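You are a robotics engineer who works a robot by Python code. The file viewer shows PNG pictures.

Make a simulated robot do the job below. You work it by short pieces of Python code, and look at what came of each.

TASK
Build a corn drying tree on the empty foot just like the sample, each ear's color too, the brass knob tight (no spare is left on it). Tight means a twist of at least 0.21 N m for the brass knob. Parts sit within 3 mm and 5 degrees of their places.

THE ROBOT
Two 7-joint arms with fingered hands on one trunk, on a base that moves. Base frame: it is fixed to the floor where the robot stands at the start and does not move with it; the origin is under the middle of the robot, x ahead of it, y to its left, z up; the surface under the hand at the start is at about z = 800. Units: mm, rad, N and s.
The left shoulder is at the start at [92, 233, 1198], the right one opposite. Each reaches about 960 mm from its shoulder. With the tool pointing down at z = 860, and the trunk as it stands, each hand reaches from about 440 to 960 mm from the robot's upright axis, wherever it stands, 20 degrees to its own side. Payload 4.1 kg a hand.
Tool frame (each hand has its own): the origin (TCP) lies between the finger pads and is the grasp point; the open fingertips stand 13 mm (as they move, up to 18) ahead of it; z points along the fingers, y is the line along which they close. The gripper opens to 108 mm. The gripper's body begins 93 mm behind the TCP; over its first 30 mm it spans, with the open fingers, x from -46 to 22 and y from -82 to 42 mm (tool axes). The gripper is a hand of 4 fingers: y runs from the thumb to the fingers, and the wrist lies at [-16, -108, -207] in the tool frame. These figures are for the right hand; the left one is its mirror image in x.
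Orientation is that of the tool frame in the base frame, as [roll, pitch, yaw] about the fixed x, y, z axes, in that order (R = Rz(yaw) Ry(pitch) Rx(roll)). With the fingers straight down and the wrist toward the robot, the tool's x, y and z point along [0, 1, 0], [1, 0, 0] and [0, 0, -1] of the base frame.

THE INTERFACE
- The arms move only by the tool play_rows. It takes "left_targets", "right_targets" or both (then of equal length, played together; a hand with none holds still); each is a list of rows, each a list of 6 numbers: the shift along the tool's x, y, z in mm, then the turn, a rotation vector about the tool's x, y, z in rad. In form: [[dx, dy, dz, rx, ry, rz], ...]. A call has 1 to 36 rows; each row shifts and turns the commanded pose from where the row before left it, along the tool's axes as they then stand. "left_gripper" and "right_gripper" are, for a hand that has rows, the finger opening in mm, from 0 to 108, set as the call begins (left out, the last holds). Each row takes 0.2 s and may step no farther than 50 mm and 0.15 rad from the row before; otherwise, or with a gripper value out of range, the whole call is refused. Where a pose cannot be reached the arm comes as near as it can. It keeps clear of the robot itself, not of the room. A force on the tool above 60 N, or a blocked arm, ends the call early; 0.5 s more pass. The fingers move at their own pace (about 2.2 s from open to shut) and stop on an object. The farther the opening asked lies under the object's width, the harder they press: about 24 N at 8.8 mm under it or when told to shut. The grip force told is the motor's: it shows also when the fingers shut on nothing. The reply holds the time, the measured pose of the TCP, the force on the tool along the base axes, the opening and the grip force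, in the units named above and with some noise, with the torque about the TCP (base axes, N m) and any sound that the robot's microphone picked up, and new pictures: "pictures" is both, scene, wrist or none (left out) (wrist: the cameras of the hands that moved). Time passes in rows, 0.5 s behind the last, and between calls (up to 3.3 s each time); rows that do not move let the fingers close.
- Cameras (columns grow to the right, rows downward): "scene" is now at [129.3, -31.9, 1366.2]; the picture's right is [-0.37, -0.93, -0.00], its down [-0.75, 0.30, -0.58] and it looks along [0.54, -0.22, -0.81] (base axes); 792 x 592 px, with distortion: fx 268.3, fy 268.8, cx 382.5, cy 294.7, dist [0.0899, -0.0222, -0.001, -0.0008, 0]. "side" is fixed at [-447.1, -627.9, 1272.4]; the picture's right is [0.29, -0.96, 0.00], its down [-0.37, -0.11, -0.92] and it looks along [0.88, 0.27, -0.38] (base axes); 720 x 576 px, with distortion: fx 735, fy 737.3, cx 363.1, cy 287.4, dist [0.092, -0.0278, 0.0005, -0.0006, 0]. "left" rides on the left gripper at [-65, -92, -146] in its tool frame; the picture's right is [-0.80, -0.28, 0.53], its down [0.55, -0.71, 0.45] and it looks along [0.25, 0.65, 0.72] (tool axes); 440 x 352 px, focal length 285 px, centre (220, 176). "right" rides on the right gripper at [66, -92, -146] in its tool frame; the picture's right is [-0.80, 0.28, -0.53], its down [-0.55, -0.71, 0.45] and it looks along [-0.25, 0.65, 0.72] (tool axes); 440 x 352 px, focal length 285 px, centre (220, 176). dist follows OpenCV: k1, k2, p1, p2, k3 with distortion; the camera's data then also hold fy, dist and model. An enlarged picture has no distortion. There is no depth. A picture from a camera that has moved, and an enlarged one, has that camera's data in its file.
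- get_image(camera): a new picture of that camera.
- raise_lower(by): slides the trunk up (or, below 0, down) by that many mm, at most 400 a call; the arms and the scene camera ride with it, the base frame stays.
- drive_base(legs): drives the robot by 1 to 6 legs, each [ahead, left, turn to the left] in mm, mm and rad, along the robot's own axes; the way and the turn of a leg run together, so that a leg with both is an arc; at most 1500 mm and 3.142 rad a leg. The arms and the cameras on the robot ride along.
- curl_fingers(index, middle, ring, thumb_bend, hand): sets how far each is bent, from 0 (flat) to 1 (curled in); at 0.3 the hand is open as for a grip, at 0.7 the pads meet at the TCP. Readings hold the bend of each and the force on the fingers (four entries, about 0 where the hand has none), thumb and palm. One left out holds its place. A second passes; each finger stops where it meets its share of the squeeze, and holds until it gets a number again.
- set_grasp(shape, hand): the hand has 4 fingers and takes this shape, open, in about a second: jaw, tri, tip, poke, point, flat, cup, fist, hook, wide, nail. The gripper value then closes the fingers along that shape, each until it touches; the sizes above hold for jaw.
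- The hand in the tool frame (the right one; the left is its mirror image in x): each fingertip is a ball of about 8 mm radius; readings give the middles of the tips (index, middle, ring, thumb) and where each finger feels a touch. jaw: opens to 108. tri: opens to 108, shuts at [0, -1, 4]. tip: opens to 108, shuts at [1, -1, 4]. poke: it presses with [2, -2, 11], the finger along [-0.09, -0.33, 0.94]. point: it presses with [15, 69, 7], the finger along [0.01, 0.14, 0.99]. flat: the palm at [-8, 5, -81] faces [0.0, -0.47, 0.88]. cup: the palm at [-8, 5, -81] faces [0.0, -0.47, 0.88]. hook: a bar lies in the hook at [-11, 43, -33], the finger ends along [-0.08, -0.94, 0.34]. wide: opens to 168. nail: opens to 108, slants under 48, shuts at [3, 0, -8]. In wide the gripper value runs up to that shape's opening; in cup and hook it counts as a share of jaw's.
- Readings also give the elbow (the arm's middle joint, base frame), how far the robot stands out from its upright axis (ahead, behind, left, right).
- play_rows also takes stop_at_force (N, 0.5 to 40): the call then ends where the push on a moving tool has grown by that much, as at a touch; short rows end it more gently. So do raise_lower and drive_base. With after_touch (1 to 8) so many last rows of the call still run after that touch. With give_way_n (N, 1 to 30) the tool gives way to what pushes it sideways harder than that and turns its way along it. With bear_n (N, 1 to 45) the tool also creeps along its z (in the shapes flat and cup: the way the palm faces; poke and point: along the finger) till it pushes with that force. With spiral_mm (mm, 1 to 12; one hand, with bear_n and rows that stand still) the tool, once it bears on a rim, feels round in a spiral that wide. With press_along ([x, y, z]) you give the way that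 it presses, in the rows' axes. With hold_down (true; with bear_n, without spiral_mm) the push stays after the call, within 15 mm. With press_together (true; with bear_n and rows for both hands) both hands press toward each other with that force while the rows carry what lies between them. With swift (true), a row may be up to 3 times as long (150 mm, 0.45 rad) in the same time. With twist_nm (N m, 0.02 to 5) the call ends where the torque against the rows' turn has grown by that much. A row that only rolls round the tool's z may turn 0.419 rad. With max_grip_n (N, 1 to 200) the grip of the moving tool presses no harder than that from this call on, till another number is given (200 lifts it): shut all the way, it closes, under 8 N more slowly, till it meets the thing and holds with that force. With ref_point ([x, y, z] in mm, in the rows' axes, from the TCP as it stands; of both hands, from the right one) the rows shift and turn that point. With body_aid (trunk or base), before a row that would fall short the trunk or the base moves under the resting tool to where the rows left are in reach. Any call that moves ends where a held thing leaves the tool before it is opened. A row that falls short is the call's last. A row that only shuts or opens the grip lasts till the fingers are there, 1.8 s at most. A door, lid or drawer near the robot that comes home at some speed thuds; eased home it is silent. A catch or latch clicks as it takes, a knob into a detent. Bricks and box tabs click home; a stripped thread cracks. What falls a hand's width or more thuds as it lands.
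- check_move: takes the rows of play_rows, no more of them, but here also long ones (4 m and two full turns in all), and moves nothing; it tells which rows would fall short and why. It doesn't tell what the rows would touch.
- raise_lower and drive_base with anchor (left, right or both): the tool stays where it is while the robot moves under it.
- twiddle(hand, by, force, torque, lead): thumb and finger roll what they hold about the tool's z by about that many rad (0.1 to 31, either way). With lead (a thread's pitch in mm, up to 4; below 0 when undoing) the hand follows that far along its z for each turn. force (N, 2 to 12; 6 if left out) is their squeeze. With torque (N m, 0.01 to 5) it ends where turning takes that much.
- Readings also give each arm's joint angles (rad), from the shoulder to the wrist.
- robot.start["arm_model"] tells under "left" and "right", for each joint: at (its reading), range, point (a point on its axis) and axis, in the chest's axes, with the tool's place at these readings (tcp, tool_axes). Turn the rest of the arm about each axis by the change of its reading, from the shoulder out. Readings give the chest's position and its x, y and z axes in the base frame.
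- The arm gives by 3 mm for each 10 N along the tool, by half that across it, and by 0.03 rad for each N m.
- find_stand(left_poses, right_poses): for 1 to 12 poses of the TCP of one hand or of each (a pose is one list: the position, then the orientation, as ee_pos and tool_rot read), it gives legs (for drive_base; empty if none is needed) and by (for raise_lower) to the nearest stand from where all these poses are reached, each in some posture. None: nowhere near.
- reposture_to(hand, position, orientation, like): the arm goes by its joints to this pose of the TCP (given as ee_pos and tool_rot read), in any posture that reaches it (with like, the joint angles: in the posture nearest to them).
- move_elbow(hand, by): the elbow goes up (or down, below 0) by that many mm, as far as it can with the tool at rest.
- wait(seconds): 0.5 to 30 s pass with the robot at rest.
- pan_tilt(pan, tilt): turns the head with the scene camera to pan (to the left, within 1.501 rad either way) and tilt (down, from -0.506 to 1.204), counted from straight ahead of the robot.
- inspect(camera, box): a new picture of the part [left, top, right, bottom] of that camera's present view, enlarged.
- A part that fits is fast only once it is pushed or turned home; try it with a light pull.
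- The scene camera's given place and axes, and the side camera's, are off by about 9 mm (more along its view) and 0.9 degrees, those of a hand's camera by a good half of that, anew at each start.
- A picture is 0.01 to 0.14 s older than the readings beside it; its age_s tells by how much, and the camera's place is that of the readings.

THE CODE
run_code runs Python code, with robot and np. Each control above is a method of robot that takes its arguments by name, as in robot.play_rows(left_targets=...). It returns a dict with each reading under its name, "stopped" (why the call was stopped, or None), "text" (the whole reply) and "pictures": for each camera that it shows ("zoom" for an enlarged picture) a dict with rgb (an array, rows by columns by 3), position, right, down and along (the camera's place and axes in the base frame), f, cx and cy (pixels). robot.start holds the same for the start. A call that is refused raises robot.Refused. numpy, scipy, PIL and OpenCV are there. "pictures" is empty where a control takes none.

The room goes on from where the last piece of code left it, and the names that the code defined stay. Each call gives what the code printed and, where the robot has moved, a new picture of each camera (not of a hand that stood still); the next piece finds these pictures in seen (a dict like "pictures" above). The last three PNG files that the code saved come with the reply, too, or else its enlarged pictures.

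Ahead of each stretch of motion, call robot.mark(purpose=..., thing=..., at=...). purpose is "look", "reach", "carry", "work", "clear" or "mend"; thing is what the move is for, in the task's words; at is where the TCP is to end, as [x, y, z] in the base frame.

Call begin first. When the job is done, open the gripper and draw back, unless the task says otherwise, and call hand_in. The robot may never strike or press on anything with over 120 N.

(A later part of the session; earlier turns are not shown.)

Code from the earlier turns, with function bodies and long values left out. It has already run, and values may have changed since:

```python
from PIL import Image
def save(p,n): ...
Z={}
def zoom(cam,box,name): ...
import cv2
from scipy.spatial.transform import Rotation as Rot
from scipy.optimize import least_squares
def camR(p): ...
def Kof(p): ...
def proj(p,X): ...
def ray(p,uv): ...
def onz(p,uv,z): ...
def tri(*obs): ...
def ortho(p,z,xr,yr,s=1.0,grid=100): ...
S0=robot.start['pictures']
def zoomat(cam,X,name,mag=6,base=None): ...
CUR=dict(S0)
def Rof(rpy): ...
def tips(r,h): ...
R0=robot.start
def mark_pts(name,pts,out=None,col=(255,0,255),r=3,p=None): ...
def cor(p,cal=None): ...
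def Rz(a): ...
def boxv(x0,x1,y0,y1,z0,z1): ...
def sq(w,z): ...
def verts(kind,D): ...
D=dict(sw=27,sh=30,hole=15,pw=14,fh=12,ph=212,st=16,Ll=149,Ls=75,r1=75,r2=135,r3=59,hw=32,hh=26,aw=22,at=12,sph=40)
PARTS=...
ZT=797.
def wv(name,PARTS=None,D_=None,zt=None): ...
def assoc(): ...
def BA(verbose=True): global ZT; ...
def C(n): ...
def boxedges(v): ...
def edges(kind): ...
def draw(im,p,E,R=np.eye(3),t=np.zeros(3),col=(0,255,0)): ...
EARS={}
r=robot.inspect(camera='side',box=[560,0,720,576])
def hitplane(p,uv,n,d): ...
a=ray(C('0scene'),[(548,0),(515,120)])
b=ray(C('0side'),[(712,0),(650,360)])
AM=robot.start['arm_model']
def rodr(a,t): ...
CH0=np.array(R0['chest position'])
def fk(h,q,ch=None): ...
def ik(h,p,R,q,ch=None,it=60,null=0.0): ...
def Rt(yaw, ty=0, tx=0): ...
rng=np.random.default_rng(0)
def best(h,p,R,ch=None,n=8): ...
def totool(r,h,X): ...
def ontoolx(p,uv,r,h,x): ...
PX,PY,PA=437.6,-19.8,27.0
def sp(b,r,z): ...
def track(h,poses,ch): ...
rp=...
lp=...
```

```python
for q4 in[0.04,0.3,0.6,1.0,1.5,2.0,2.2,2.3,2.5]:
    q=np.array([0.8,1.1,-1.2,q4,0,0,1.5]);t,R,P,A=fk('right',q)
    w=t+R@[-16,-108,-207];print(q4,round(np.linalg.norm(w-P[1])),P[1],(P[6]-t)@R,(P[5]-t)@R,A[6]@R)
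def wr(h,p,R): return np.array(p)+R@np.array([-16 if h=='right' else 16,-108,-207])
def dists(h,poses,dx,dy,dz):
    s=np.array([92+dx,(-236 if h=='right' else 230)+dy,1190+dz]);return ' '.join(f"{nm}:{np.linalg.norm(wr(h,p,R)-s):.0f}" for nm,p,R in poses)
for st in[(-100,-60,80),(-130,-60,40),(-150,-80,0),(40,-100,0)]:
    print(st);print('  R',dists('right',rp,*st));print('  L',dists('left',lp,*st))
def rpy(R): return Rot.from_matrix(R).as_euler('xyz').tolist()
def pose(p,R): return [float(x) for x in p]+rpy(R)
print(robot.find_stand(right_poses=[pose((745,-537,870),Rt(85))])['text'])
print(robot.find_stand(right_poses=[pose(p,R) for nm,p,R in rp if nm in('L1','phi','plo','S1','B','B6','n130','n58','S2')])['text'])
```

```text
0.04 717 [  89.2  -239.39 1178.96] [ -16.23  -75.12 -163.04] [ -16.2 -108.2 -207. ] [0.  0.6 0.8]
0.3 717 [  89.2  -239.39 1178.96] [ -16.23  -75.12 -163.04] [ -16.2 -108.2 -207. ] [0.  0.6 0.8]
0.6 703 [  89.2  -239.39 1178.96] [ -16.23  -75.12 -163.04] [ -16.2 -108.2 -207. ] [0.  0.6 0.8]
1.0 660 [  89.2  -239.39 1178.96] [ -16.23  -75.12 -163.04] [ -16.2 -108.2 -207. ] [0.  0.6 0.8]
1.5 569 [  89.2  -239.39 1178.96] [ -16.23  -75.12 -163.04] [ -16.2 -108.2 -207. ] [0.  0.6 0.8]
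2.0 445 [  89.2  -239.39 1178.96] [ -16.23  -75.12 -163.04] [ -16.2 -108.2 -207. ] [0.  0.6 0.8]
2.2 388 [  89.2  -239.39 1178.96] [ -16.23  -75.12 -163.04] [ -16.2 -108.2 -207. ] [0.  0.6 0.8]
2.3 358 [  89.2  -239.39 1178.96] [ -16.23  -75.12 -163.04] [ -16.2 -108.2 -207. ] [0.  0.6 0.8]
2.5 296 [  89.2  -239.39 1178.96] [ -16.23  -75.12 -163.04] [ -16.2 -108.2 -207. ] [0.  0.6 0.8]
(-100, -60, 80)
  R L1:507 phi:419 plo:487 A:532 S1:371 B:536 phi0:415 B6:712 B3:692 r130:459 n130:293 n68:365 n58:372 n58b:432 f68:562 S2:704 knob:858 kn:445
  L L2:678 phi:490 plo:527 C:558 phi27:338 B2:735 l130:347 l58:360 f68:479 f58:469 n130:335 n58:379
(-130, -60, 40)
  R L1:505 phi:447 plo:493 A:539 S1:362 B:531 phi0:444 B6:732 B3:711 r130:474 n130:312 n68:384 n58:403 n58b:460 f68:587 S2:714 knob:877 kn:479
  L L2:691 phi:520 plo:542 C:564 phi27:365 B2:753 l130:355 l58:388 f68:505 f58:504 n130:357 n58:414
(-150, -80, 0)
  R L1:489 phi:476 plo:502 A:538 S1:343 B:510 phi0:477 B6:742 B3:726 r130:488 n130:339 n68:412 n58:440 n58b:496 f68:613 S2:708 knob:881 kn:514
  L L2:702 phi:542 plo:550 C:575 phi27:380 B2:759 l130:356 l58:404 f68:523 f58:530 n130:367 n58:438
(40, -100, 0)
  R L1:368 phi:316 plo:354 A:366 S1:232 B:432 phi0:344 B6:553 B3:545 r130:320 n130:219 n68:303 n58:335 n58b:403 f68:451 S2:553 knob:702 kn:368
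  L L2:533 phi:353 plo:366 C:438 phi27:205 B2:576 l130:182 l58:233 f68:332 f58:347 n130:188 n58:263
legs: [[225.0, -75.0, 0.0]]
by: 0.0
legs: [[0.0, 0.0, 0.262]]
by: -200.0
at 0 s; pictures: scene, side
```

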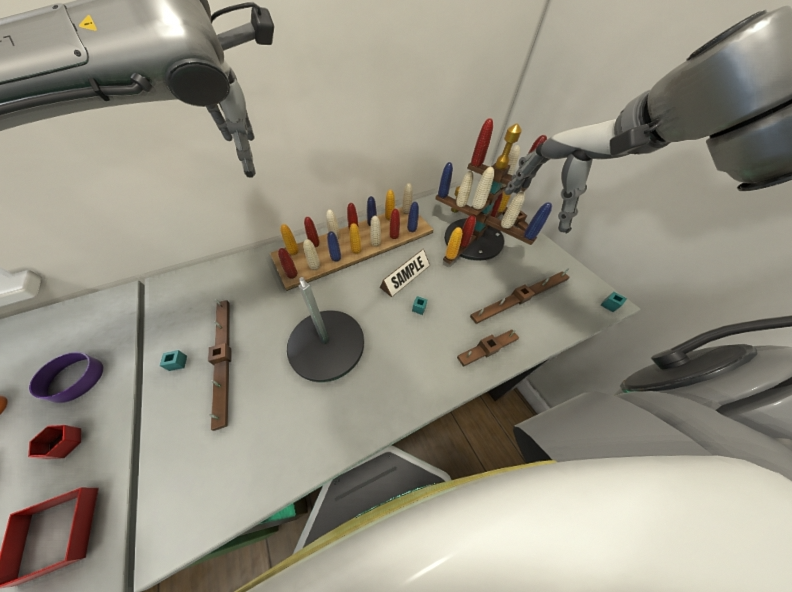

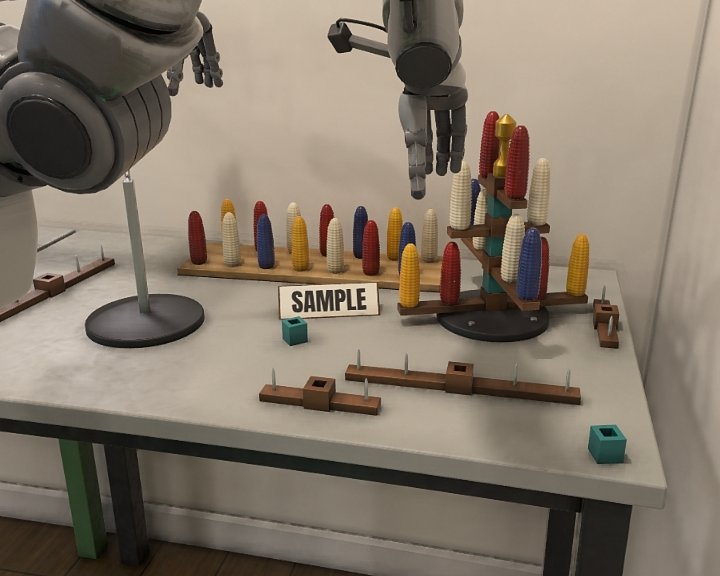

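```python
LAST=R0
def show(r,h=None):
    global LAST
    LAST=r
    print('t',r['time_s'],'stopped:',r['stopped'])
    for a in([h] if h else['left','right']):
        print(' ',a,r[a+'_ee_pos'],r[a+'_tool_rot'],'F',r[a+'_ft_force'],'T',r[a+'_wrist_torque'],'open',r[a+'_opening'],'grip',r[a+'_grasp_force'],'ff',r[a+'_finger forces'])
        print('    q',r[a+'_joint angles'],'elbow',r[a+'_elbow'],'tips',r[a+'_fingertips'])
    known=set(R0.keys())
    for k in r:
        if k not in known: print('   ',k,r[k])
    ex=[l for l in r['text'].split('\n') if ':' not in l or l.split(':')[0] not in r]
    if ex:print('   ',ex)
    return r
robot.mark(purpose='reach',thing='long crossbar',at=[336,-493,1106])
r=show(robot.drive_base(legs=[[-85,-50,0]]))
r=show(robot.raise_lower(by=50))
r=show(robot.set_grasp(shape='tri',hand='right'),'right')
print(r['text'])
```

```text
t 1.8 stopped: None
  left [589.6, -54.5, 1116.2] [-3.139, -0.002, 1.572] F [0.3, -0.3, 0.0] T [0.0, 0.01, 0.02] open 107.8 grip 0.0 ff [0.0, 0.1, 0.0, 0.1, 0.1, 0.1]
    q [1.614, 0.675, -1.189, 1.836, 1.098, -1.588, 1.473] elbow [374.0, 281.2, 1258.7] tips [[-9.0, 61.2, 4.1], [10.1, 60.8, 4.0], [27.4, 62.0, -0.3], [7.5, -61.2, 1.8]]
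  right [336.6, -494.8, 1055.3] [-3.139, -0.002, 1.572] F [0.5, 0.4, -1.1] T [0.0, 0.04, -0.02] open 107.7 grip 0.1 ff [0.0, 0.0, 0.0, 0.1, 0.1, 0.1]
    q [0.215, 2.56, -0.845, 2.464, 0.435, -0.07, 1.778] elbow [-37.8, -520.4, 1481.6] tips [[9.2, 61.2, 4.4], [-10.4, 62.2, 3.6], [-27.6, 62.2, 0.4], [-6.6, -60.7, 2.4]]
t 3.0 stopped: None
  left [590.4, -54.0, 1165.4] [-3.141, -0.002, 1.571] F [-0.2, -0.5, 0.3] T [-0.05, -0.03, 0.0] open 107.8 grip 0.1 ff [0.0, 0.0, 0.0, 0.1, 0.1, 0.1]
    q [1.616, 0.677, -1.187, 1.836, 1.103, -1.59, 1.471] elbow [375.1, 282.4, 1306.2] tips [[-9.0, 61.2, 4.1], [10.1, 60.8, 4.0], [27.4, 62.0, -0.3], [7.5, -61.2, 1.8]]
  right [335.9, -493.7, 1105.6] [-3.139, -0.002, 1.572] F [0.1, 0.4, 0.0] T [0.01, 0.01, 0.0] open 107.7 grip 0.1 ff [0.0, 0.0, 0.0, 0.0, 0.1, 0.1]
    q [0.216, 2.567, -0.848, 2.464, 0.429, -0.061, 1.785] elbow [-37.8, -517.3, 1531.8] tips [[9.2, 61.2, 4.4], [-10.4, 62.2, 3.6], [-27.6, 62.2, 0.4], [-6.6, -60.7, 2.4]]
t 3.9 stopped: None
  right [335.4, -493.6, 1105.9] [-3.139, -0.002, 1.572] F [0.2, 0.3, -0.9] T [0.02, 0.03, -0.01] open 105.3 grip 0.0 ff [0.0, 0.1, 0.1, 0.0, 0.1, 0.1]
    q [0.218, 2.569, -0.848, 2.464, 0.429, -0.061, 1.785] elbow [-38.4, -515.8, 1531.7] tips [[10.1, 60.9, 3.7], [-10.4, 62.2, 3.6], [-26.1, -8.1, -55.0], [-6.6, -60.7, 2.4]]
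time_s: 3.9
left_ee_pos: [589.5, -54.3, 1166.5]
left_tool_rot: [-3.141, -0.002, 1.571]
left_ft_force: [-0.1, -0.4, 0.1]
left_wrist_torque: [0.01, 0.0, 0.0]
left_opening: 107.8
left_grasp_force: 0.0
left_shape: jaw
left_bend: [0.3, 0.3, 0.3, 0.3]
left_finger forces: [0.0, 0.0, 0.1, 0.0, 0.0, 0.0]
left_fingertips: [[-9.0, 61.2, 4.1], [10.1, 60.8, 4.0], [27.4, 62.0, -0.3], [7.5, -61.2, 1.8]]
left_joint angles: [1.618, 0.675, -1.187, 1.836, 1.103, -1.59, 1.471]
left_elbow: [375.1, 282.4, 1306.2]
right_ee_pos: [335.4, -493.6, 1105.9]
right_tool_rot: [-3.139, -0.002, 1.572]
right_ft_force: [0.2, 0.3, -0.9]
right_wrist_torque: [0.02, 0.03, -0.01]
right_opening: 105.3
right_grasp_force: 0.0
right_shape: tri
right_bend: [0.3, 0.3, 0.92, 0.31]
right_finger forces: [0.0, 0.1, 0.1, 0.0, 0.1, 0.1]
right_fingertips: [[10.1, 60.9, 3.7], [-10.4, 62.2, 3.6], [-26.1, -8.1, -55.0], [-6.6, -60.7, 2.4]]
right_joint angles: [0.218, 2.569, -0.848, 2.464, 0.429, -0.061, 1.785]
right_elbow: [-38.4, -515.8, 1531.7]
trunk travel left (down, up): [-733.0, 207.0]
robot x, y, heading: [-84.9, -51.1, -0.004]
stands out: [757.0, 289.0, 390.0, 553.0]
chest position: [-81.3, -51.5, 1223.2]
chest axes: [[1.0, 0.0001, -0.0032], [-0.0001, 1.0, 0.0014], [0.0032, -0.0014, 1.0]]
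head pan, tilt: [-0.382, 0.942]
at 4 s; pictures: scene, right, left, side
```

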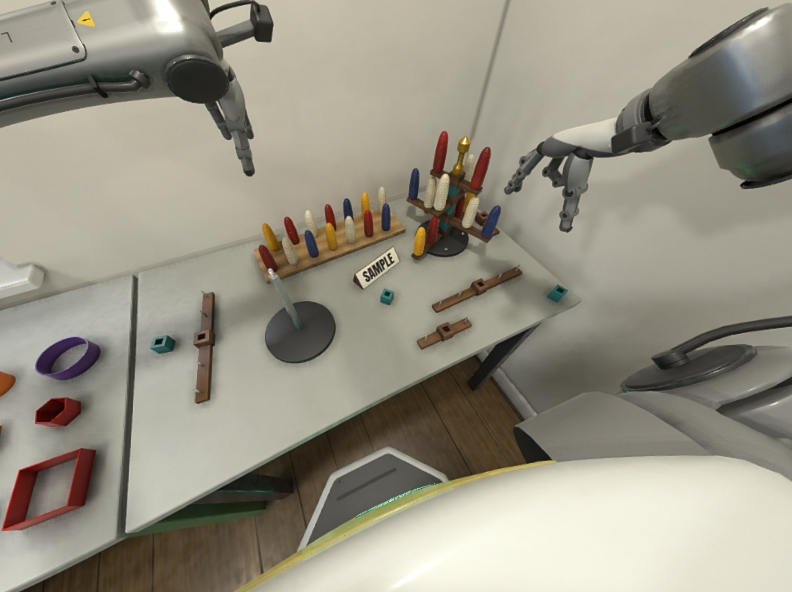

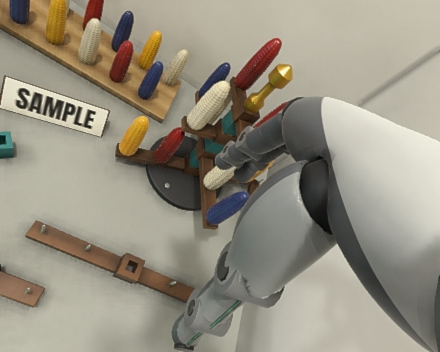

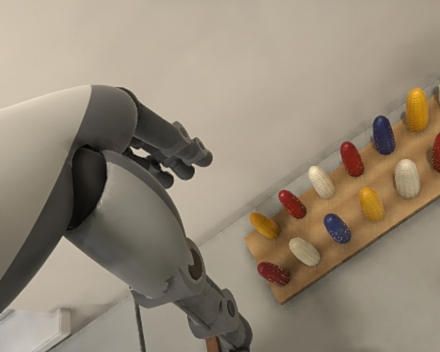

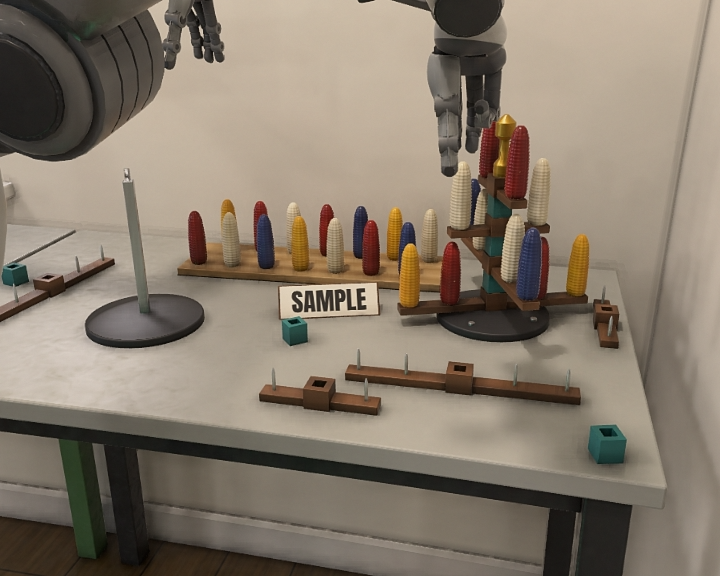

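```python
from scipy.ndimage import map_coordinates, gaussian_filter
def upd():
    for c,p in seen.items():
        p['cam']=c;CUR[c]=p
upd()
def fresh(cam):
    r=robot.get_image(camera=cam);p=r['pictures'][cam];p['cam']=cam;CUR[cam]=p;return p
def zm(cam,X,name,mag=6,sv=True):
    p=cor(CUR[cam]);u,v=proj(p,X)[0];H,W=p['rgb'].shape[:2];w,h=W/mag/2,H/mag/2
    u=np.clip(u,w,W-w);v=np.clip(v,h,H-h)
    r=robot.inspect(camera=cam,box=[int(round(u-w)),int(round(v-h)),int(round(u+w)),int(round(v+h))])
    q=r['pictures']['zoom'];q['cam']=cam;q['rd']={k:r[k] for k in r if k.endswith(('ee_pos','tool_rot'))};Z[name]=q
    if sv:save(q,name+'.png')
    return q
def boxes(kind):
    if kind=='sp': return [(-13.85,13.85,-13.85,13.85,0,29.8)]
    if kind=='post': return [(-6.8,6.8,-6.8,6.8,17.5,217)]
    L=D['L'+kind];return [(-15.85,15.85,-15.85,15.85,0,27.6),(-L,L,-11.75,11.75,0,11)]
def model(kind,step=1.5):
    B=boxes(kind);E=[]
    for b in B:E+=boxedges(boxv(*b))
    if kind!='post':
        z=B[0][5];v=sq(15.0,z);E+=[(v[0],v[1]),(v[1],v[3]),(v[3],v[2]),(v[2],v[0])]
    P=[];T=[]
    for a,b in E:
        l=np.linalg.norm(b-a);n=max(3,int(l/(step if l<40 else step*2)))
        s=np.linspace(1.8/l,1-1.8/l,n);P.append(a+s[:,None]*(b-a));T.append(np.tile((b-a)/l,(n,1)))
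    return np.concatenate(P),np.concatenate(T),B
def visible(P,B,o):
    d=o-P;d/=np.linalg.norm(d,axis=1,keepdims=True);ok=np.ones(len(P),bool)
    for b in B:
        lo=np.array(b[0::2])+0.08;hi=np.array(b[1::2])-0.08
        with np.errstate(divide='ignore',invalid='ignore'):
            t1=(lo-P)/d;t2=(hi-P)/d
        tn=np.minimum(t1,t2).max(1);tf=np.maximum(t1,t2).min(1);ok&=~((tf>tn)&(tf>0))
    return ok
def occl_sph(X,o,S):
    ok=np.ones(len(X),bool)
    if S is None:return ok
    d=o-X;L=np.linalg.norm(d,axis=1);d=d/L[:,None]
    for s in S:
        w=s[:3]-X;t=np.clip((w*d).sum(1),0,L);ok&=np.linalg.norm(w-d*t[:,None],axis=1)>s[3]
    return ok
def grad_img(p):
    if '_g' not in p:
        im=np.log(p['rgb'].astype(np.float32)+25);p['_g']=[gaussian_filter(im[...,c],1.0) for c in range(3)]
    return p['_g']
def search(p,raw,X,T,wmm,thr=0.012):
    uv=proj(p,X);d=proj(p,X+T*0.5)-uv;ln=np.linalg.norm(d,axis=1);d/=ln[:,None]+1e-9;n=np.c_[-d[:,1],d[:,0]]
    pm=p['f']/np.median((X-p['position'])@p['along']);w=max(2.5,wmm*pm);s=np.arange(-w-1,w+1.01,0.5)
    g=0
    for G in grad_img(raw):
        v=0
        for k in(-1.5,0,1.5):
            q=uv[:,None]+s[None,:,None]*n[:,None]+k*d[:,None];v=v+map_coordinates(G,[q[...,1],q[...,0]],order=1,mode='nearest')/3
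        g=g+(v[:,2:]-v[:,:-2])**2
    g=np.sqrt(g/3);s=s[1:-1];gw=np.sqrt(g)*np.exp(-0.5*(s/(w*0.9))**2)
    pk=np.zeros_like(g,bool);pk[:,1:-1]=(g[:,1:-1]>=g[:,2:])&(g[:,1:-1]>=g[:,:-2]);i=np.clip((gw*pk).argmax(1),1,len(s)-2);a=np.arange(len(X))
    den=g[a,i-1]-2*g[a,i]+g[a,i+1];off=s[i]+0.5*np.clip(0.5*(g[a,i-1]-g[a,i+1])/np.where(np.abs(den)<1e-9,1,den),-1,1)
    H,W=raw['rgb'].shape[:2];ins=(uv[:,0]>3)&(uv[:,0]<W-4)&(uv[:,1]>3)&(uv[:,1]<H-4)
    ok=(g[a,i]>thr)&pk[a,i]&ins&(ln>0.15*0.5*pm)
    return uv+off[:,None]*n,n,ok,pm
def fitpose(kind,R,t,names,sig=(5,5,5,.05,.05,.05),ws=(3,2,1.2,0.7,0.5),occ=None,extra=(),out=None,zmin=None):
    P,T,B=model(kind);x=np.zeros(6);sig=np.array(sig)
    if zmin is not None: k=P[:,2]>=zmin;P,T=P[k],T[k]
    def ps(x): return Rot.from_rotvec(x[3:]).as_matrix()@R,t+x[:3]
    for w in ws:
        Rc,tc=ps(x);M=[]
        for n in names:
            p=C(n);v=visible(P,B+list(extra),(p['position']-tc)@Rc);X=P@Rc.T+tc;v&=occl_sph(X,p['position'],occ)
            if v.sum()<3:continue
            m,nn,ok,pm=search(p,Z[n],X[v],T[v]@Rc.T,w);M.append((p,P[v][ok],m[ok],nn[ok],pm,n))
        def res(x):
            Rc,tc=ps(x);return [((proj(p,Q@Rc.T+tc)-m)*nn).sum(1)/pm for p,Q,m,nn,pm,n in M]
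        sc=max(0.15,w/3)
        def f(x):
            r=np.concatenate(res(x))/sc;return np.r_[np.sign(r)*np.sqrt(np.log1p(r*r))*0.5,x/sig]
        x=least_squares(f,x,x_scale=sig).x
    Rc,tc=ps(x);info={M[i][5]:(len(r),round(float(np.median(np.abs(r))),2)) for i,r in enumerate(res(x)) if len(r)}
    if out:
        ims=[]
        for p,Q,m,nn,pm,n in M:
            im=Z[n]['rgb'].copy()
            for u,v in proj(p,Q@Rc.T+tc):cv2.circle(im,(int(u*16),int(v*16)),10,(0,255,0) if kind!='sp' else (255,0,255),-1,cv2.LINE_AA,4)
            ims.append(im)
        tile(ims,out)
    return Rc,tc,info
def tile(ims,name):
    H=max(i.shape[0] for i in ims);ims=[i if i.shape[0]==H else cv2.resize(i,(int(i.shape[1]*H/i.shape[0]),H),interpolation=cv2.INTER_CUBIC) for i in ims]
    Image.fromarray(np.concatenate(ims,1)).save(name+'.png')
def ppose(n): k,x,y,a=PARTS[n];return Rz(np.radians(a)),np.array([x,y,ZT])
def eul(R): return np.degrees(Rot.from_matrix(R).as_euler('xyz'))
for n,mag in[('L1',6),('A',8),('C',8),('B',8),('S1',6),('L2',5)]:
    R,t=ppose(n);zm('scene',t+[0,0,14],'c'+n,mag,False);zm('side',t+[0,0,14],'d'+n,6,False)
    for ims in(['c'+n],['d'+n]):
        Rc,tc,info=fitpose(PARTS[n][0],R,t,ims,sig=(5,5,.01,1e-4,1e-4,.05));print(n,tc-t,eul(Rc)[2].round(1),info)
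    Rc,tc,info=fitpose(PARTS[n][0],R,t,['c'+n,'d'+n],sig=(5,5,5,1e-4,1e-4,.05),out='fit'+n if n in('L1','C') else None);print(n,tc,eul(Rc)[2].round(1),info)
zm('scene',[PX,PY,1005],'cp',8,False);zm('side',[PX,PY,1005],'dp',8,False)
R,t=ppose('post');Rc,tc,info=fitpose('post',R,t,['cp','dp'],sig=(5,5,5,1e-4,1e-4,.05),out='fitp');print(tc,eul(Rc),info)
```

```text
L1 [-0.19 -0.02 -0.  ] 94.9 {'cL1': (511, 0.09)}
L1 [-0.42 -0.01  0.  ] 95.4 {'dL1': (309, 0.1)}
L1 [ 377.77 -505.99  800.46] 94.9 {'cL1': (511, 0.1), 'dL1': (309, 0.18)}
A [ 0.11  0.08 -0.  ] -44.7 {'cA': (205, 0.07)}
A [-0.08  0.09 -0.  ] -45.2 {'dA': (205, 0.05)}
A [ 443.   -256.81  800.47] -45.0 {'cA': (204, 0.09), 'dA': (205, 0.07)}
C [ 0.05 -0.06 -0.  ] -10.1 {'cC': (205, 0.07)}
C [ 0.35  0.63 -0.  ] -10.2 {'dC': (189, 0.04)}
C [515.26 275.2  800.91] -10.0 {'cC': (205, 0.09), 'dC': (191, 0.1)}
B [0.35 0.11 0.  ] 21.6 {'cB': (186, 0.12)}
B [-0.23  0.06 -0.  ] 21.8 {'dB': (205, 0.1)}
B [ 281.32 -680.52  800.17] 21.8 {'cB': (195, 0.13), 'dB': (205, 0.1)}
S1 [-0.26  0.11 -0.  ] 93.7 {'cS1': (369, 0.06)}
S1 [-0.36  0.29  0.  ] 94.2 {'dS1': (339, 0.11)}
S1 [ 291.75 -349.82  800.62] 93.7 {'cS1': (369, 0.06), 'dS1': (340, 0.15)}
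L2 [ 0.19  0.12 -0.  ] -4.0 {'cL2': (464, 0.11)}
L2 [ 0.73  1.05 -0.  ] -3.9 {'dL2': (421, 0.13)}
L2 [494.15 191.58 801.16] -4.0 {'cL2': (460, 0.13), 'dL2': (421, 0.15)}
[437.29 -19.76 800.78] [ 0.   -0.   25.69] {'cp': (159, 0.06), 'dp': (93, 0.22)}
at 4 s; pictures: fitL1.png, fitC.png, fitp.png
```

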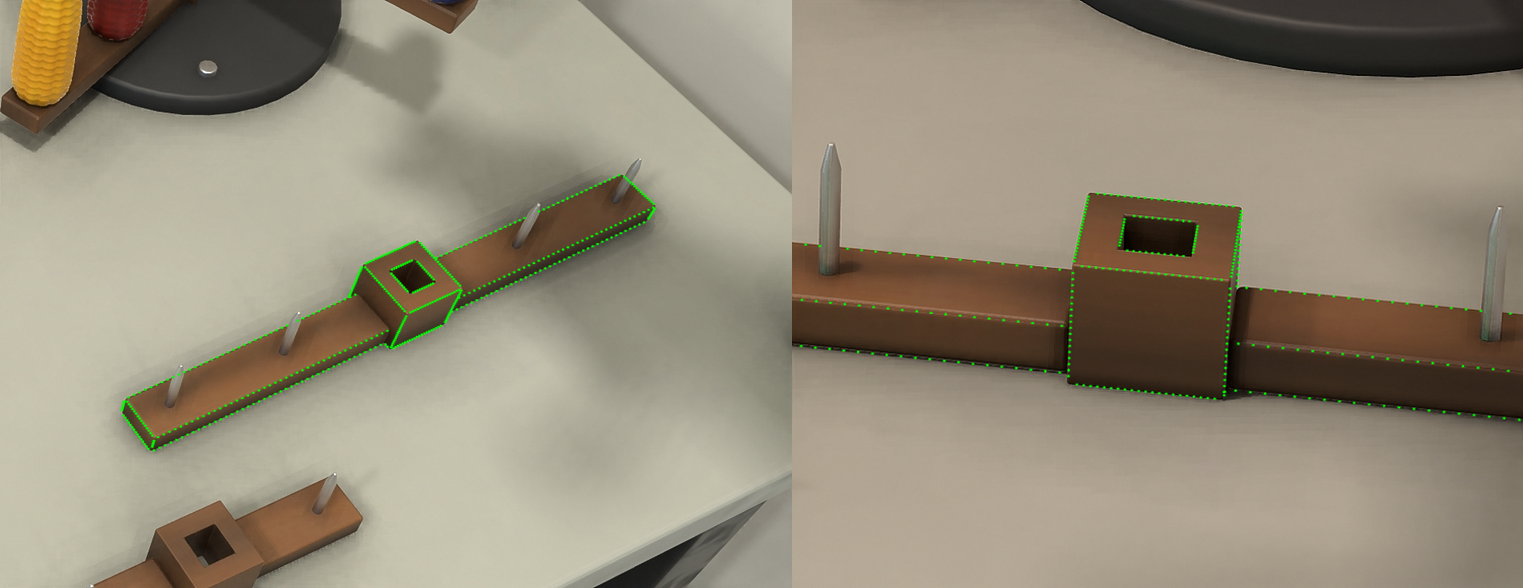

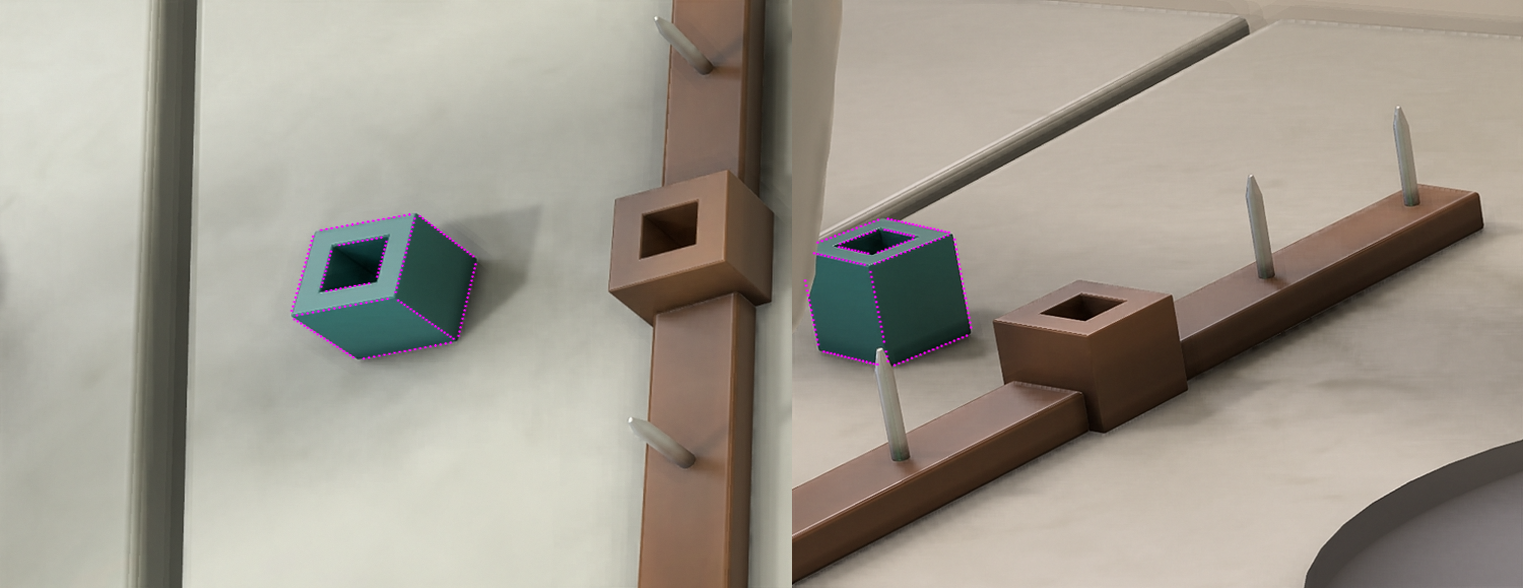

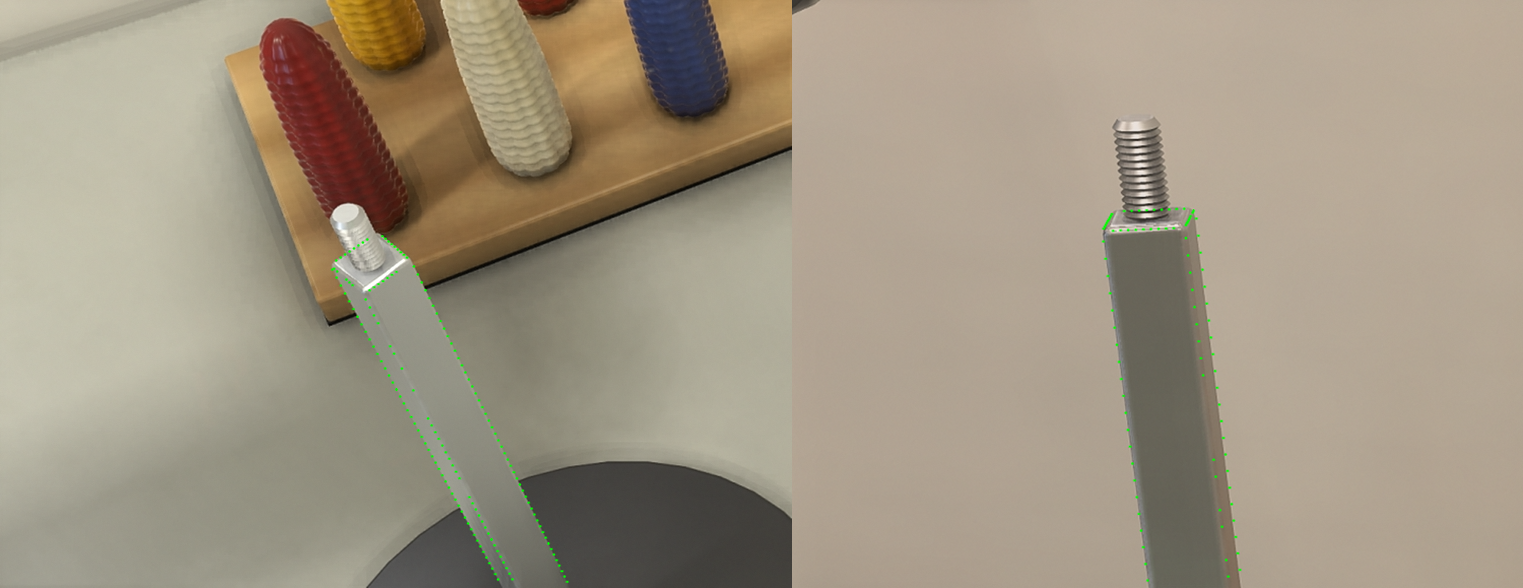

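```python
from scipy.spatial.transform import Slerp
from scipy.ndimage import gaussian_filter1d
PARTS['post']=['post',437.4,-19.8,26.8];PX,PY,PA=437.4,-19.8,26.8
def state(n=5):
    rs=[robot.inspect(camera='right',box=[0,0,80,64]) for i in range(n)];o={}
    for h in('left','right'):
        o[h]=(np.mean([r[h+'_ee_pos'] for r in rs],0),Rot.from_euler('xyz',[r[h+'_tool_rot'] for r in rs]).mean().as_matrix())
    o['r']=rs[-1];o['sd']=np.std([r['right_ee_pos'] for r in rs],0);return o
def path(start,wps,vmax=40,wmax=0.13,blend=25,n=None,end_v=4,start_v=6,acc=9):
    # dense polyline through waypoints, corners rounded, eased at both ends
    W=[start]+[(np.array(w[0],float),w[1]) for w in wps];P=[];Q=[];K=vmax/wmax
    for (a,Ra),(b,Rb) in zip(W[:-1],W[1:]):
        rv=Rot.from_matrix(Ra.T@Rb).as_rotvec();m=max(2,int(max(np.linalg.norm(b-a),np.linalg.norm(rv)*K)*2));s=np.arange(m)/m
        P.append(a+s[:,None]*(b-a));Q.append((Rot.from_matrix(Ra)*Rot.from_rotvec(s[:,None]*rv)).as_quat())
    P=np.concatenate(P+[[W[-1][0]]]);Q=np.concatenate(Q+[[Rot.from_matrix(W[-1][1]).as_quat()]])
    for i in range(1,len(Q)):
        if Q[i]@Q[i-1]<0:Q[i]*=-1
    if len(wps)>1 and blend:
        X=np.c_[P,Q];k=min(len(X)-1,int(blend*4));E=np.r_[2*X[0]-X[k:0:-1],X,2*X[-1]-X[-2:-k-2:-1]]
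        X=gaussian_filter1d(E,blend,axis=0,truncate=3)[k:-k];X[0]=np.r_[P[0],Q[0]];X[-1]=np.r_[P[-1],Q[-1]];P,Q=X[:,:3],X[:,3:]
    RR=Rot.from_quat(Q);ds=np.maximum(np.linalg.norm(np.diff(P,axis=0),axis=1),(RR[:-1].inv()*RR[1:]).magnitude()*K)+1e-9;S=np.r_[0,np.cumsum(ds)]
    sm=(S[1:]+S[:-1])/2;v=np.minimum(vmax,np.minimum(np.sqrt(start_v**2+2*acc*sm),np.sqrt(end_v**2+2*acc*(S[-1]-sm))));T=np.r_[0,np.cumsum(ds/v)]
    n=n or max(1,int(np.ceil(T[-1])));tt=np.linspace(0,T[-1],n+1)[1:];ii=np.interp(tt,T,np.arange(len(P)))
    sl=Slerp(np.arange(len(P)),RR)
    return [(np.array([np.interp(i,np.arange(len(P)),P[:,k]) for k in range(3)]),sl(min(i,len(P)-1)).as_matrix()) for i in ii]
def torows(start,pl):
    p,R=start;rows=[]
    for q,S in pl:
        rows.append([float(x) for x in np.r_[R.T@(q-p),Rot.from_matrix(R.T@S).as_rotvec()]]);p,R=q,S
    return rows
PK=('vmax','wmax','blend','end_v','start_v','acc')
def plan(left=None,right=None,hold=0,**kw):
    st=state();W={h:w for h,w in(('left',left),('right',right)) if w is not None}
    n=max(len(path(st[h],w,**kw)) for h,w in W.items());out={}
    for h,w in W.items():
        pl=path(st[h],w,n=n,**kw);out[h+'_targets']=torows(st[h],pl)+[[0.]*6]*hold;PL[h]=pl
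    return out
PL={}
def go(left=None,right=None,hold=0,check=True,**kw):
    rows=plan(left,right,hold,**{k:v for k,v in kw.items() if k in PK});kw={k:v for k,v in kw.items() if k not in PK}
    if check:
        c=robot.check_move(**rows)['text']
        if not OKCHK(c): raise RuntimeError(c)
    r=robot.play_rows(**rows,**kw);print(len(list(rows.values())[0]),'rows');return show(r,None if len(rows)==2 else list(rows)[0][:-8])
print(state()['sd'])
for n,v in dict(L1=(377.8,-506,94.9),A=(443,-256.8,-45),C=(515.4,275.3,-10),B=(281.3,-680.5,21.7),S1=(291.8,-349.8,93.7),L2=(494.3,191.6,-4)).items():PARTS[n][1:]=v
zm('right',[400,-430,810],'hr0',1.01,False);zm('left',[700,-100,860],'hl0',1.01,False)
rows=plan(left=[((500,150,1120),Rt(-5,-12)),((515.4,275.3,875),Rt(-10,-25))],right=[((377.8,-507,870),Rt(4.9,25))])
print(len(rows['left_targets']));print(robot.check_move(**rows)['text'])
```

```text
Traceback (most recent call last):
  File "code18", line 46, in <module>
    print(state()['sd'])
          ~~~~~^^
  File "code18", line 8, in state
    o[h]=(np.mean([r[h+'_ee_pos'] for r in rs],0),Rot.from_euler('xyz',[r[h+'_tool_rot'] for r in rs]).mean().as_matrix())
                   ~^^^^^^^^^^^^^
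KeyError: 'left_ee_pos'
at 4 s; pictures: 053_zoom.png, 054_zoom.png, 055_zoom.png
```

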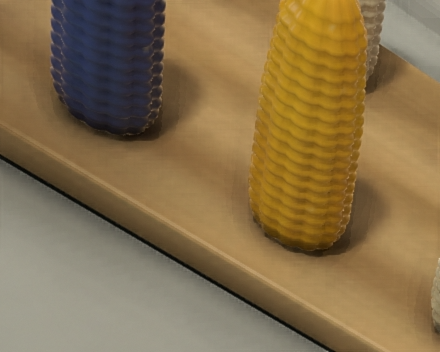

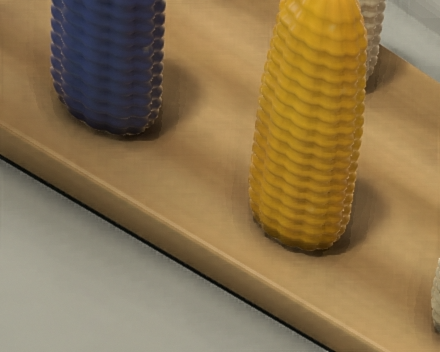

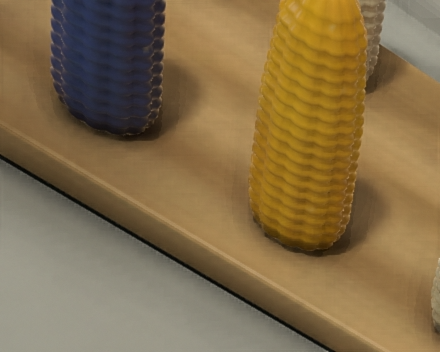

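```python
for i in range(4):
    r=robot.get_image(camera='right');p=r['pictures']['right'];print(list(r.keys()),p['position'],np.round(p['along'],4).tolist(),r['text'][:200])
for rr,pp in[(R0,S0),(LAST,CUR)]:
  for h in('left','right'):
    R=Rof(rr[h+'_tool_rot']);print(h,(pp[h]['position']-np.array(rr[h+'_ee_pos']))@R,np.round(camR(pp[h])@R,4).tolist())
```

```text
['stopped', 'text', 'taken', 'pictures'] [ 243.3 -428.8 1251. ] [0.648, -0.2465, -0.7206] taken
['stopped', 'text', 'taken', 'pictures'] [ 243.3 -428.8 1251. ] [0.648, -0.2465, -0.7206] taken
['stopped', 'text', 'taken', 'pictures'] [ 243.3 -428.8 1251. ] [0.648, -0.2465, -0.7206] taken
['stopped', 'text', 'taken', 'pictures'] [ 243.3 -428.8 1251. ] [0.648, -0.2465, -0.7206] taken
left [ -64.09  -94.   -146.87] [[-0.7988, -0.2829, 0.5309], [0.548, -0.7063, 0.4482], [0.2482, 0.649, 0.7192]]
right [  65.6   -93.05 -143.92] [[-0.7971, 0.2825, -0.5337], [-0.5492, -0.7066, 0.4463], [-0.251, 0.6488, 0.7184]]
left [ -67.69  -92.7  -146.28] [[-0.7978, -0.2834, 0.5321], [0.549, -0.7062, 0.447], [0.2492, 0.6488, 0.719]]
right [  65.2   -92.4  -144.73] [[-0.7975, 0.2836, -0.5325], [-0.5497, -0.7054, 0.4475], [-0.2487, 0.6496, 0.7185]]
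at 4 s; pictures: none, as the robot has not moved
```

```python
def orth(M): u,s,vt=np.linalg.svd(np.array(M,float));return u@vt
MR={'right':orth([[-0.7977,0.2831,-0.5326],[-0.5490,-0.7061,0.4472],[-0.2495,0.6490,0.7187]])}
MR['left']=np.diag([-1,1,1])@MR['right']@np.diag([-1,1,1])
MP={'right':np.array([65.5,-92.4,-145.7]),'left':np.array([-65.5,-92.4,-145.7])}
def toolof(p):
    h=p['cam'];R=camR(p).T@MR[h];return p['position']-R@MP[h],R
def state():
    return {h:toolof(fresh(h)) for h in('left','right')}
print(state())
for n,v in dict(L1=(377.8,-506,94.9),A=(443,-256.8,-45),C=(515.4,275.3,-10),B=(281.3,-680.5,21.7),S1=(291.8,-349.8,93.7),L2=(494.3,191.6,-4)).items():PARTS[n][1:]=v
Z['hr0']=CUR['right'];Z['hl0']=CUR['left']
WL=[((500,150,1120),Rt(-5,-12)),((515.4,275.3,875),Rt(-10,-25))];WR=[((377.8,-507,870),Rt(4.9,25))]
rows=plan(left=WL,right=WR)
c=robot.check_move(**rows);print(len(rows['left_targets']),c)
Image.fromarray(CUR['right']['rgb']).save('x.png')
```

```text
{'left': (array([ 589.15,  -56.55, 1167.02]), array([[-0.,  1., -0.],
       [ 1.,  0.,  0.],
       [ 0., -0., -1.]])), 'right': (array([ 335.52, -493.78, 1104.96]), array([[-0.,  1., -0.],
       [ 1.,  0.,  0.],
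       [ 0., -0., -1.]]))}
16 {'stopped': None, 'text': 'every row is in reach\nleft fingertips at the last pose, as now bent (base frame): [[573.0, 258.0, 876.0], [576.0, 274.0, 868.0], [580.0, 292.0, 864.0], [456.0, 294.0, 871.0]]\nright fingertips at the last pose, as now bent (base frame): [[436.0, -490.0, 873.0], [438.0, -508.0, 865.0], [372.0, -554.0, 911.0], [315.0, -517.0, 868.0]]', 'every row is in reach': '', 'left fingertips at the last pose, as now bent (base frame)': [[573.0, 258.0, 876.0], [576.0, 274.0, 868.0], [580.0, 292.0, 864.0], [456.0, 294.0, 871.0]], 'right fingertips at the last pose, as now bent (base frame)': [[436.0, -490.0, 873.0], [438.0, -508.0, 865.0], [372.0, -554.0, 911.0], [315.0, -517.0, 868.0]], 'pictures': {}}
at 4 s; pictures: scene, side, x.png
```

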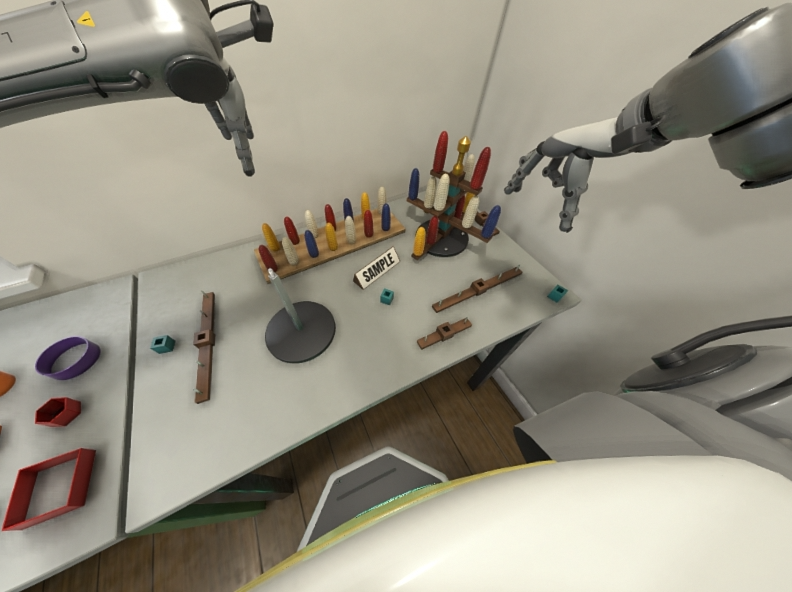

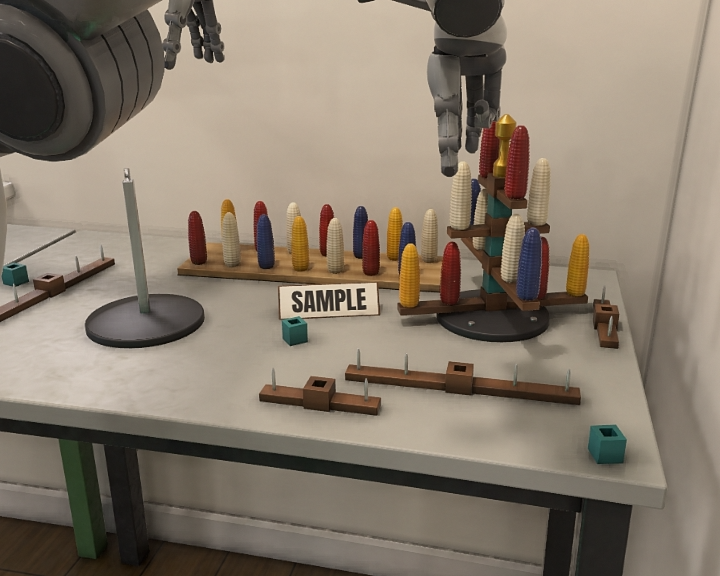

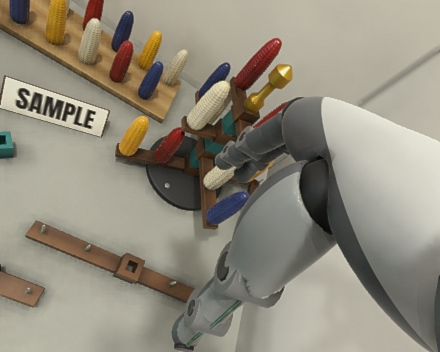

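```python
OKCHK=lambda c:c.startswith('every row is in reach')
robot.mark(purpose='reach',thing='long crossbar',at=[378,-507,870])
robot.set_grasp(shape='tri',hand='left')
r=go(left=WL,right=WR,left_gripper=46,right_gripper=50)
st=state()
for h in st:print(h,st[h][0],st[h][0]-PL[h][-1][0],np.degrees(Rot.from_matrix(st[h][1]@PL[h][-1][1].T).as_rotvec()))
```

```text
16 rows
t 9.2 stopped: None
  left [515.4, 278.2, 876.1] [-3.138, 0.437, 1.399] F [-0.1, 0.4, -0.1] T [0.0, -0.01, 0.01] open 46.3 grip 0.1 ff [0.1, 0.0, 0.0, 0.1, 0.0, 0.0]
    q [0.709, 1.391, -1.154, 1.967, 1.141, -0.408, 0.873] elbow [140.8, 542.4, 1190.7] tips [[-9.1, 30.6, 4.8], [10.0, 29.5, 4.6], [26.7, -8.8, -60.5], [2.7, -31.2, 3.1]]
  right [376.9, -506.0, 871.6] [-3.137, -0.435, 1.653] F [0.0, -1.3, 0.8] T [0.01, 0.0, 0.03] open 50.4 grip 0.0 ff [0.0, 0.0, 0.0, 0.1, 0.1, 0.1]
    q [0.171, 1.745, -1.031, 1.955, 0.159, 0.134, 1.749] elbow [16.8, -670.6, 1268.5] tips [[9.4, 31.8, 5.2], [-9.9, 33.8, 4.3], [-27.0, -7.1, -59.5], [-2.9, -33.3, 3.4]]
    left joints allow a turn about the tool's z of [0.0, -2.443]
    right joints allow a turn about the tool's z of [2.618, -5.76]
left [514.22 276.95 875.99] [-1.18  1.65  0.99] [0.08 0.22 0.1 ]
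right [ 375.4  -506.16  873.56] [-2.4   0.84  3.56] [-0.    0.07 -0.09]
at 9 s; pictures: scene, right, left, side
```

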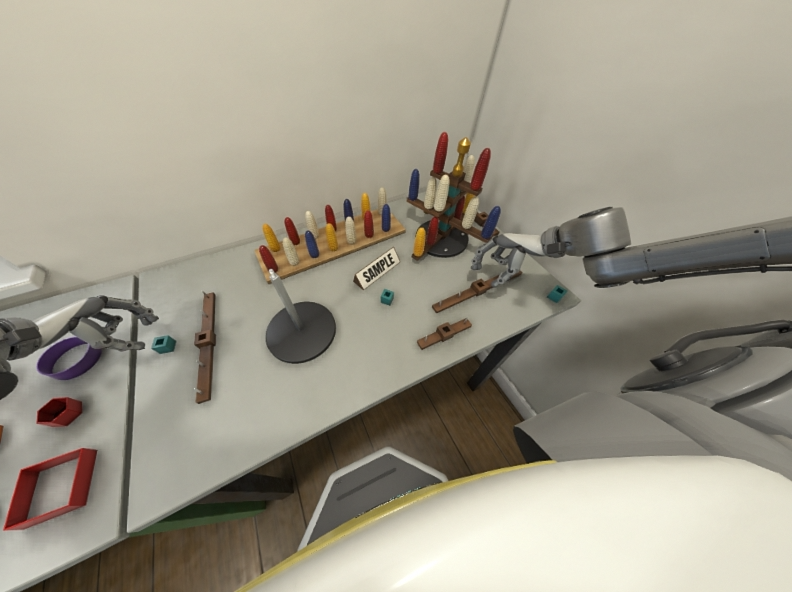

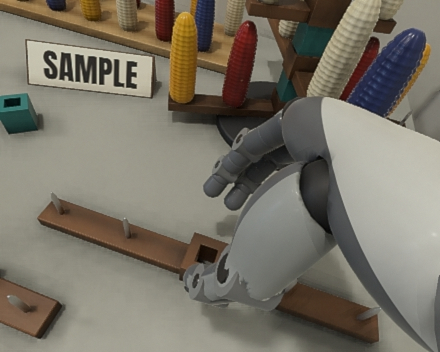

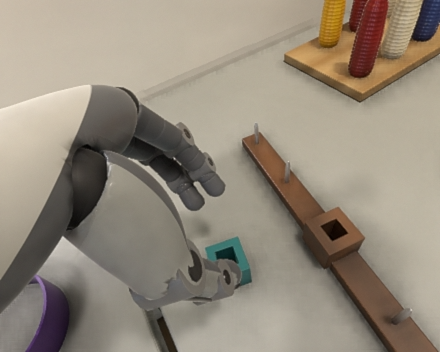

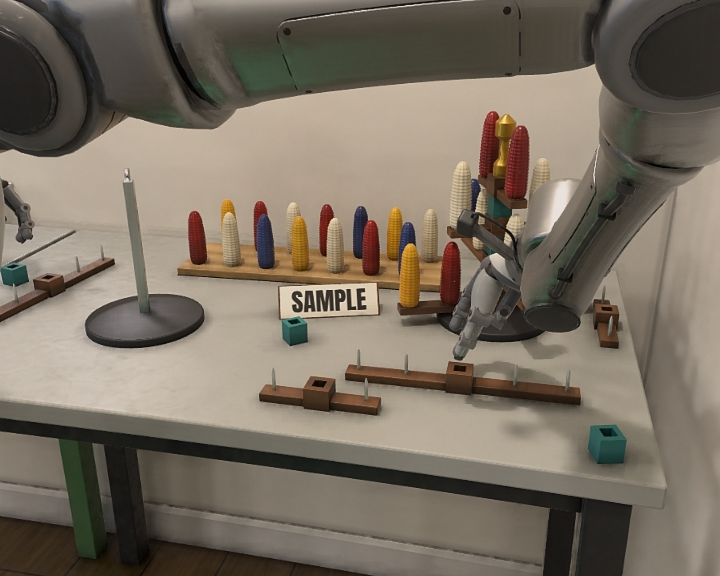

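```python
upd()
def tipsw(h,st=None,r=None):
    p,R=(st or state())[h];return p+np.array((r or LAST)[h+'_fingertips'])@R.T
def circ(n,X,rad,col,im=None):
    im=Z[n]['rgb'].copy() if im is None else im;p=C(n);X=np.atleast_2d(X)
    for x,r_,(u,v) in zip(X,np.broadcast_to(rad,len(X)),proj(p,X)):
        d=(x-p['position'])@p['along']
        if d>5:cv2.circle(im,(int(u*16),int(v*16)),int(r_*p['f']/d*16),col,1,cv2.LINE_AA,4)
    return im
zm('scene',st['right'][0]+[0,-20,40],'t1',7,False);zm('side',st['right'][0]+[0,-10,10],'t2',7,False);zm('scene',st['left'][0]+[-20,20,40],'t3',5,False)
for n,h in[('t1','right'),('t2','right'),('t3','left')]:
    im=circ(n,tipsw(h,st),8,(0,255,0));im=circ(n,tips(LAST,h),8,(255,0,255),im);Image.fromarray(im).save(n+'.png')
```

```text
at 9 s; pictures: t1.png, t2.png, t3.png
```

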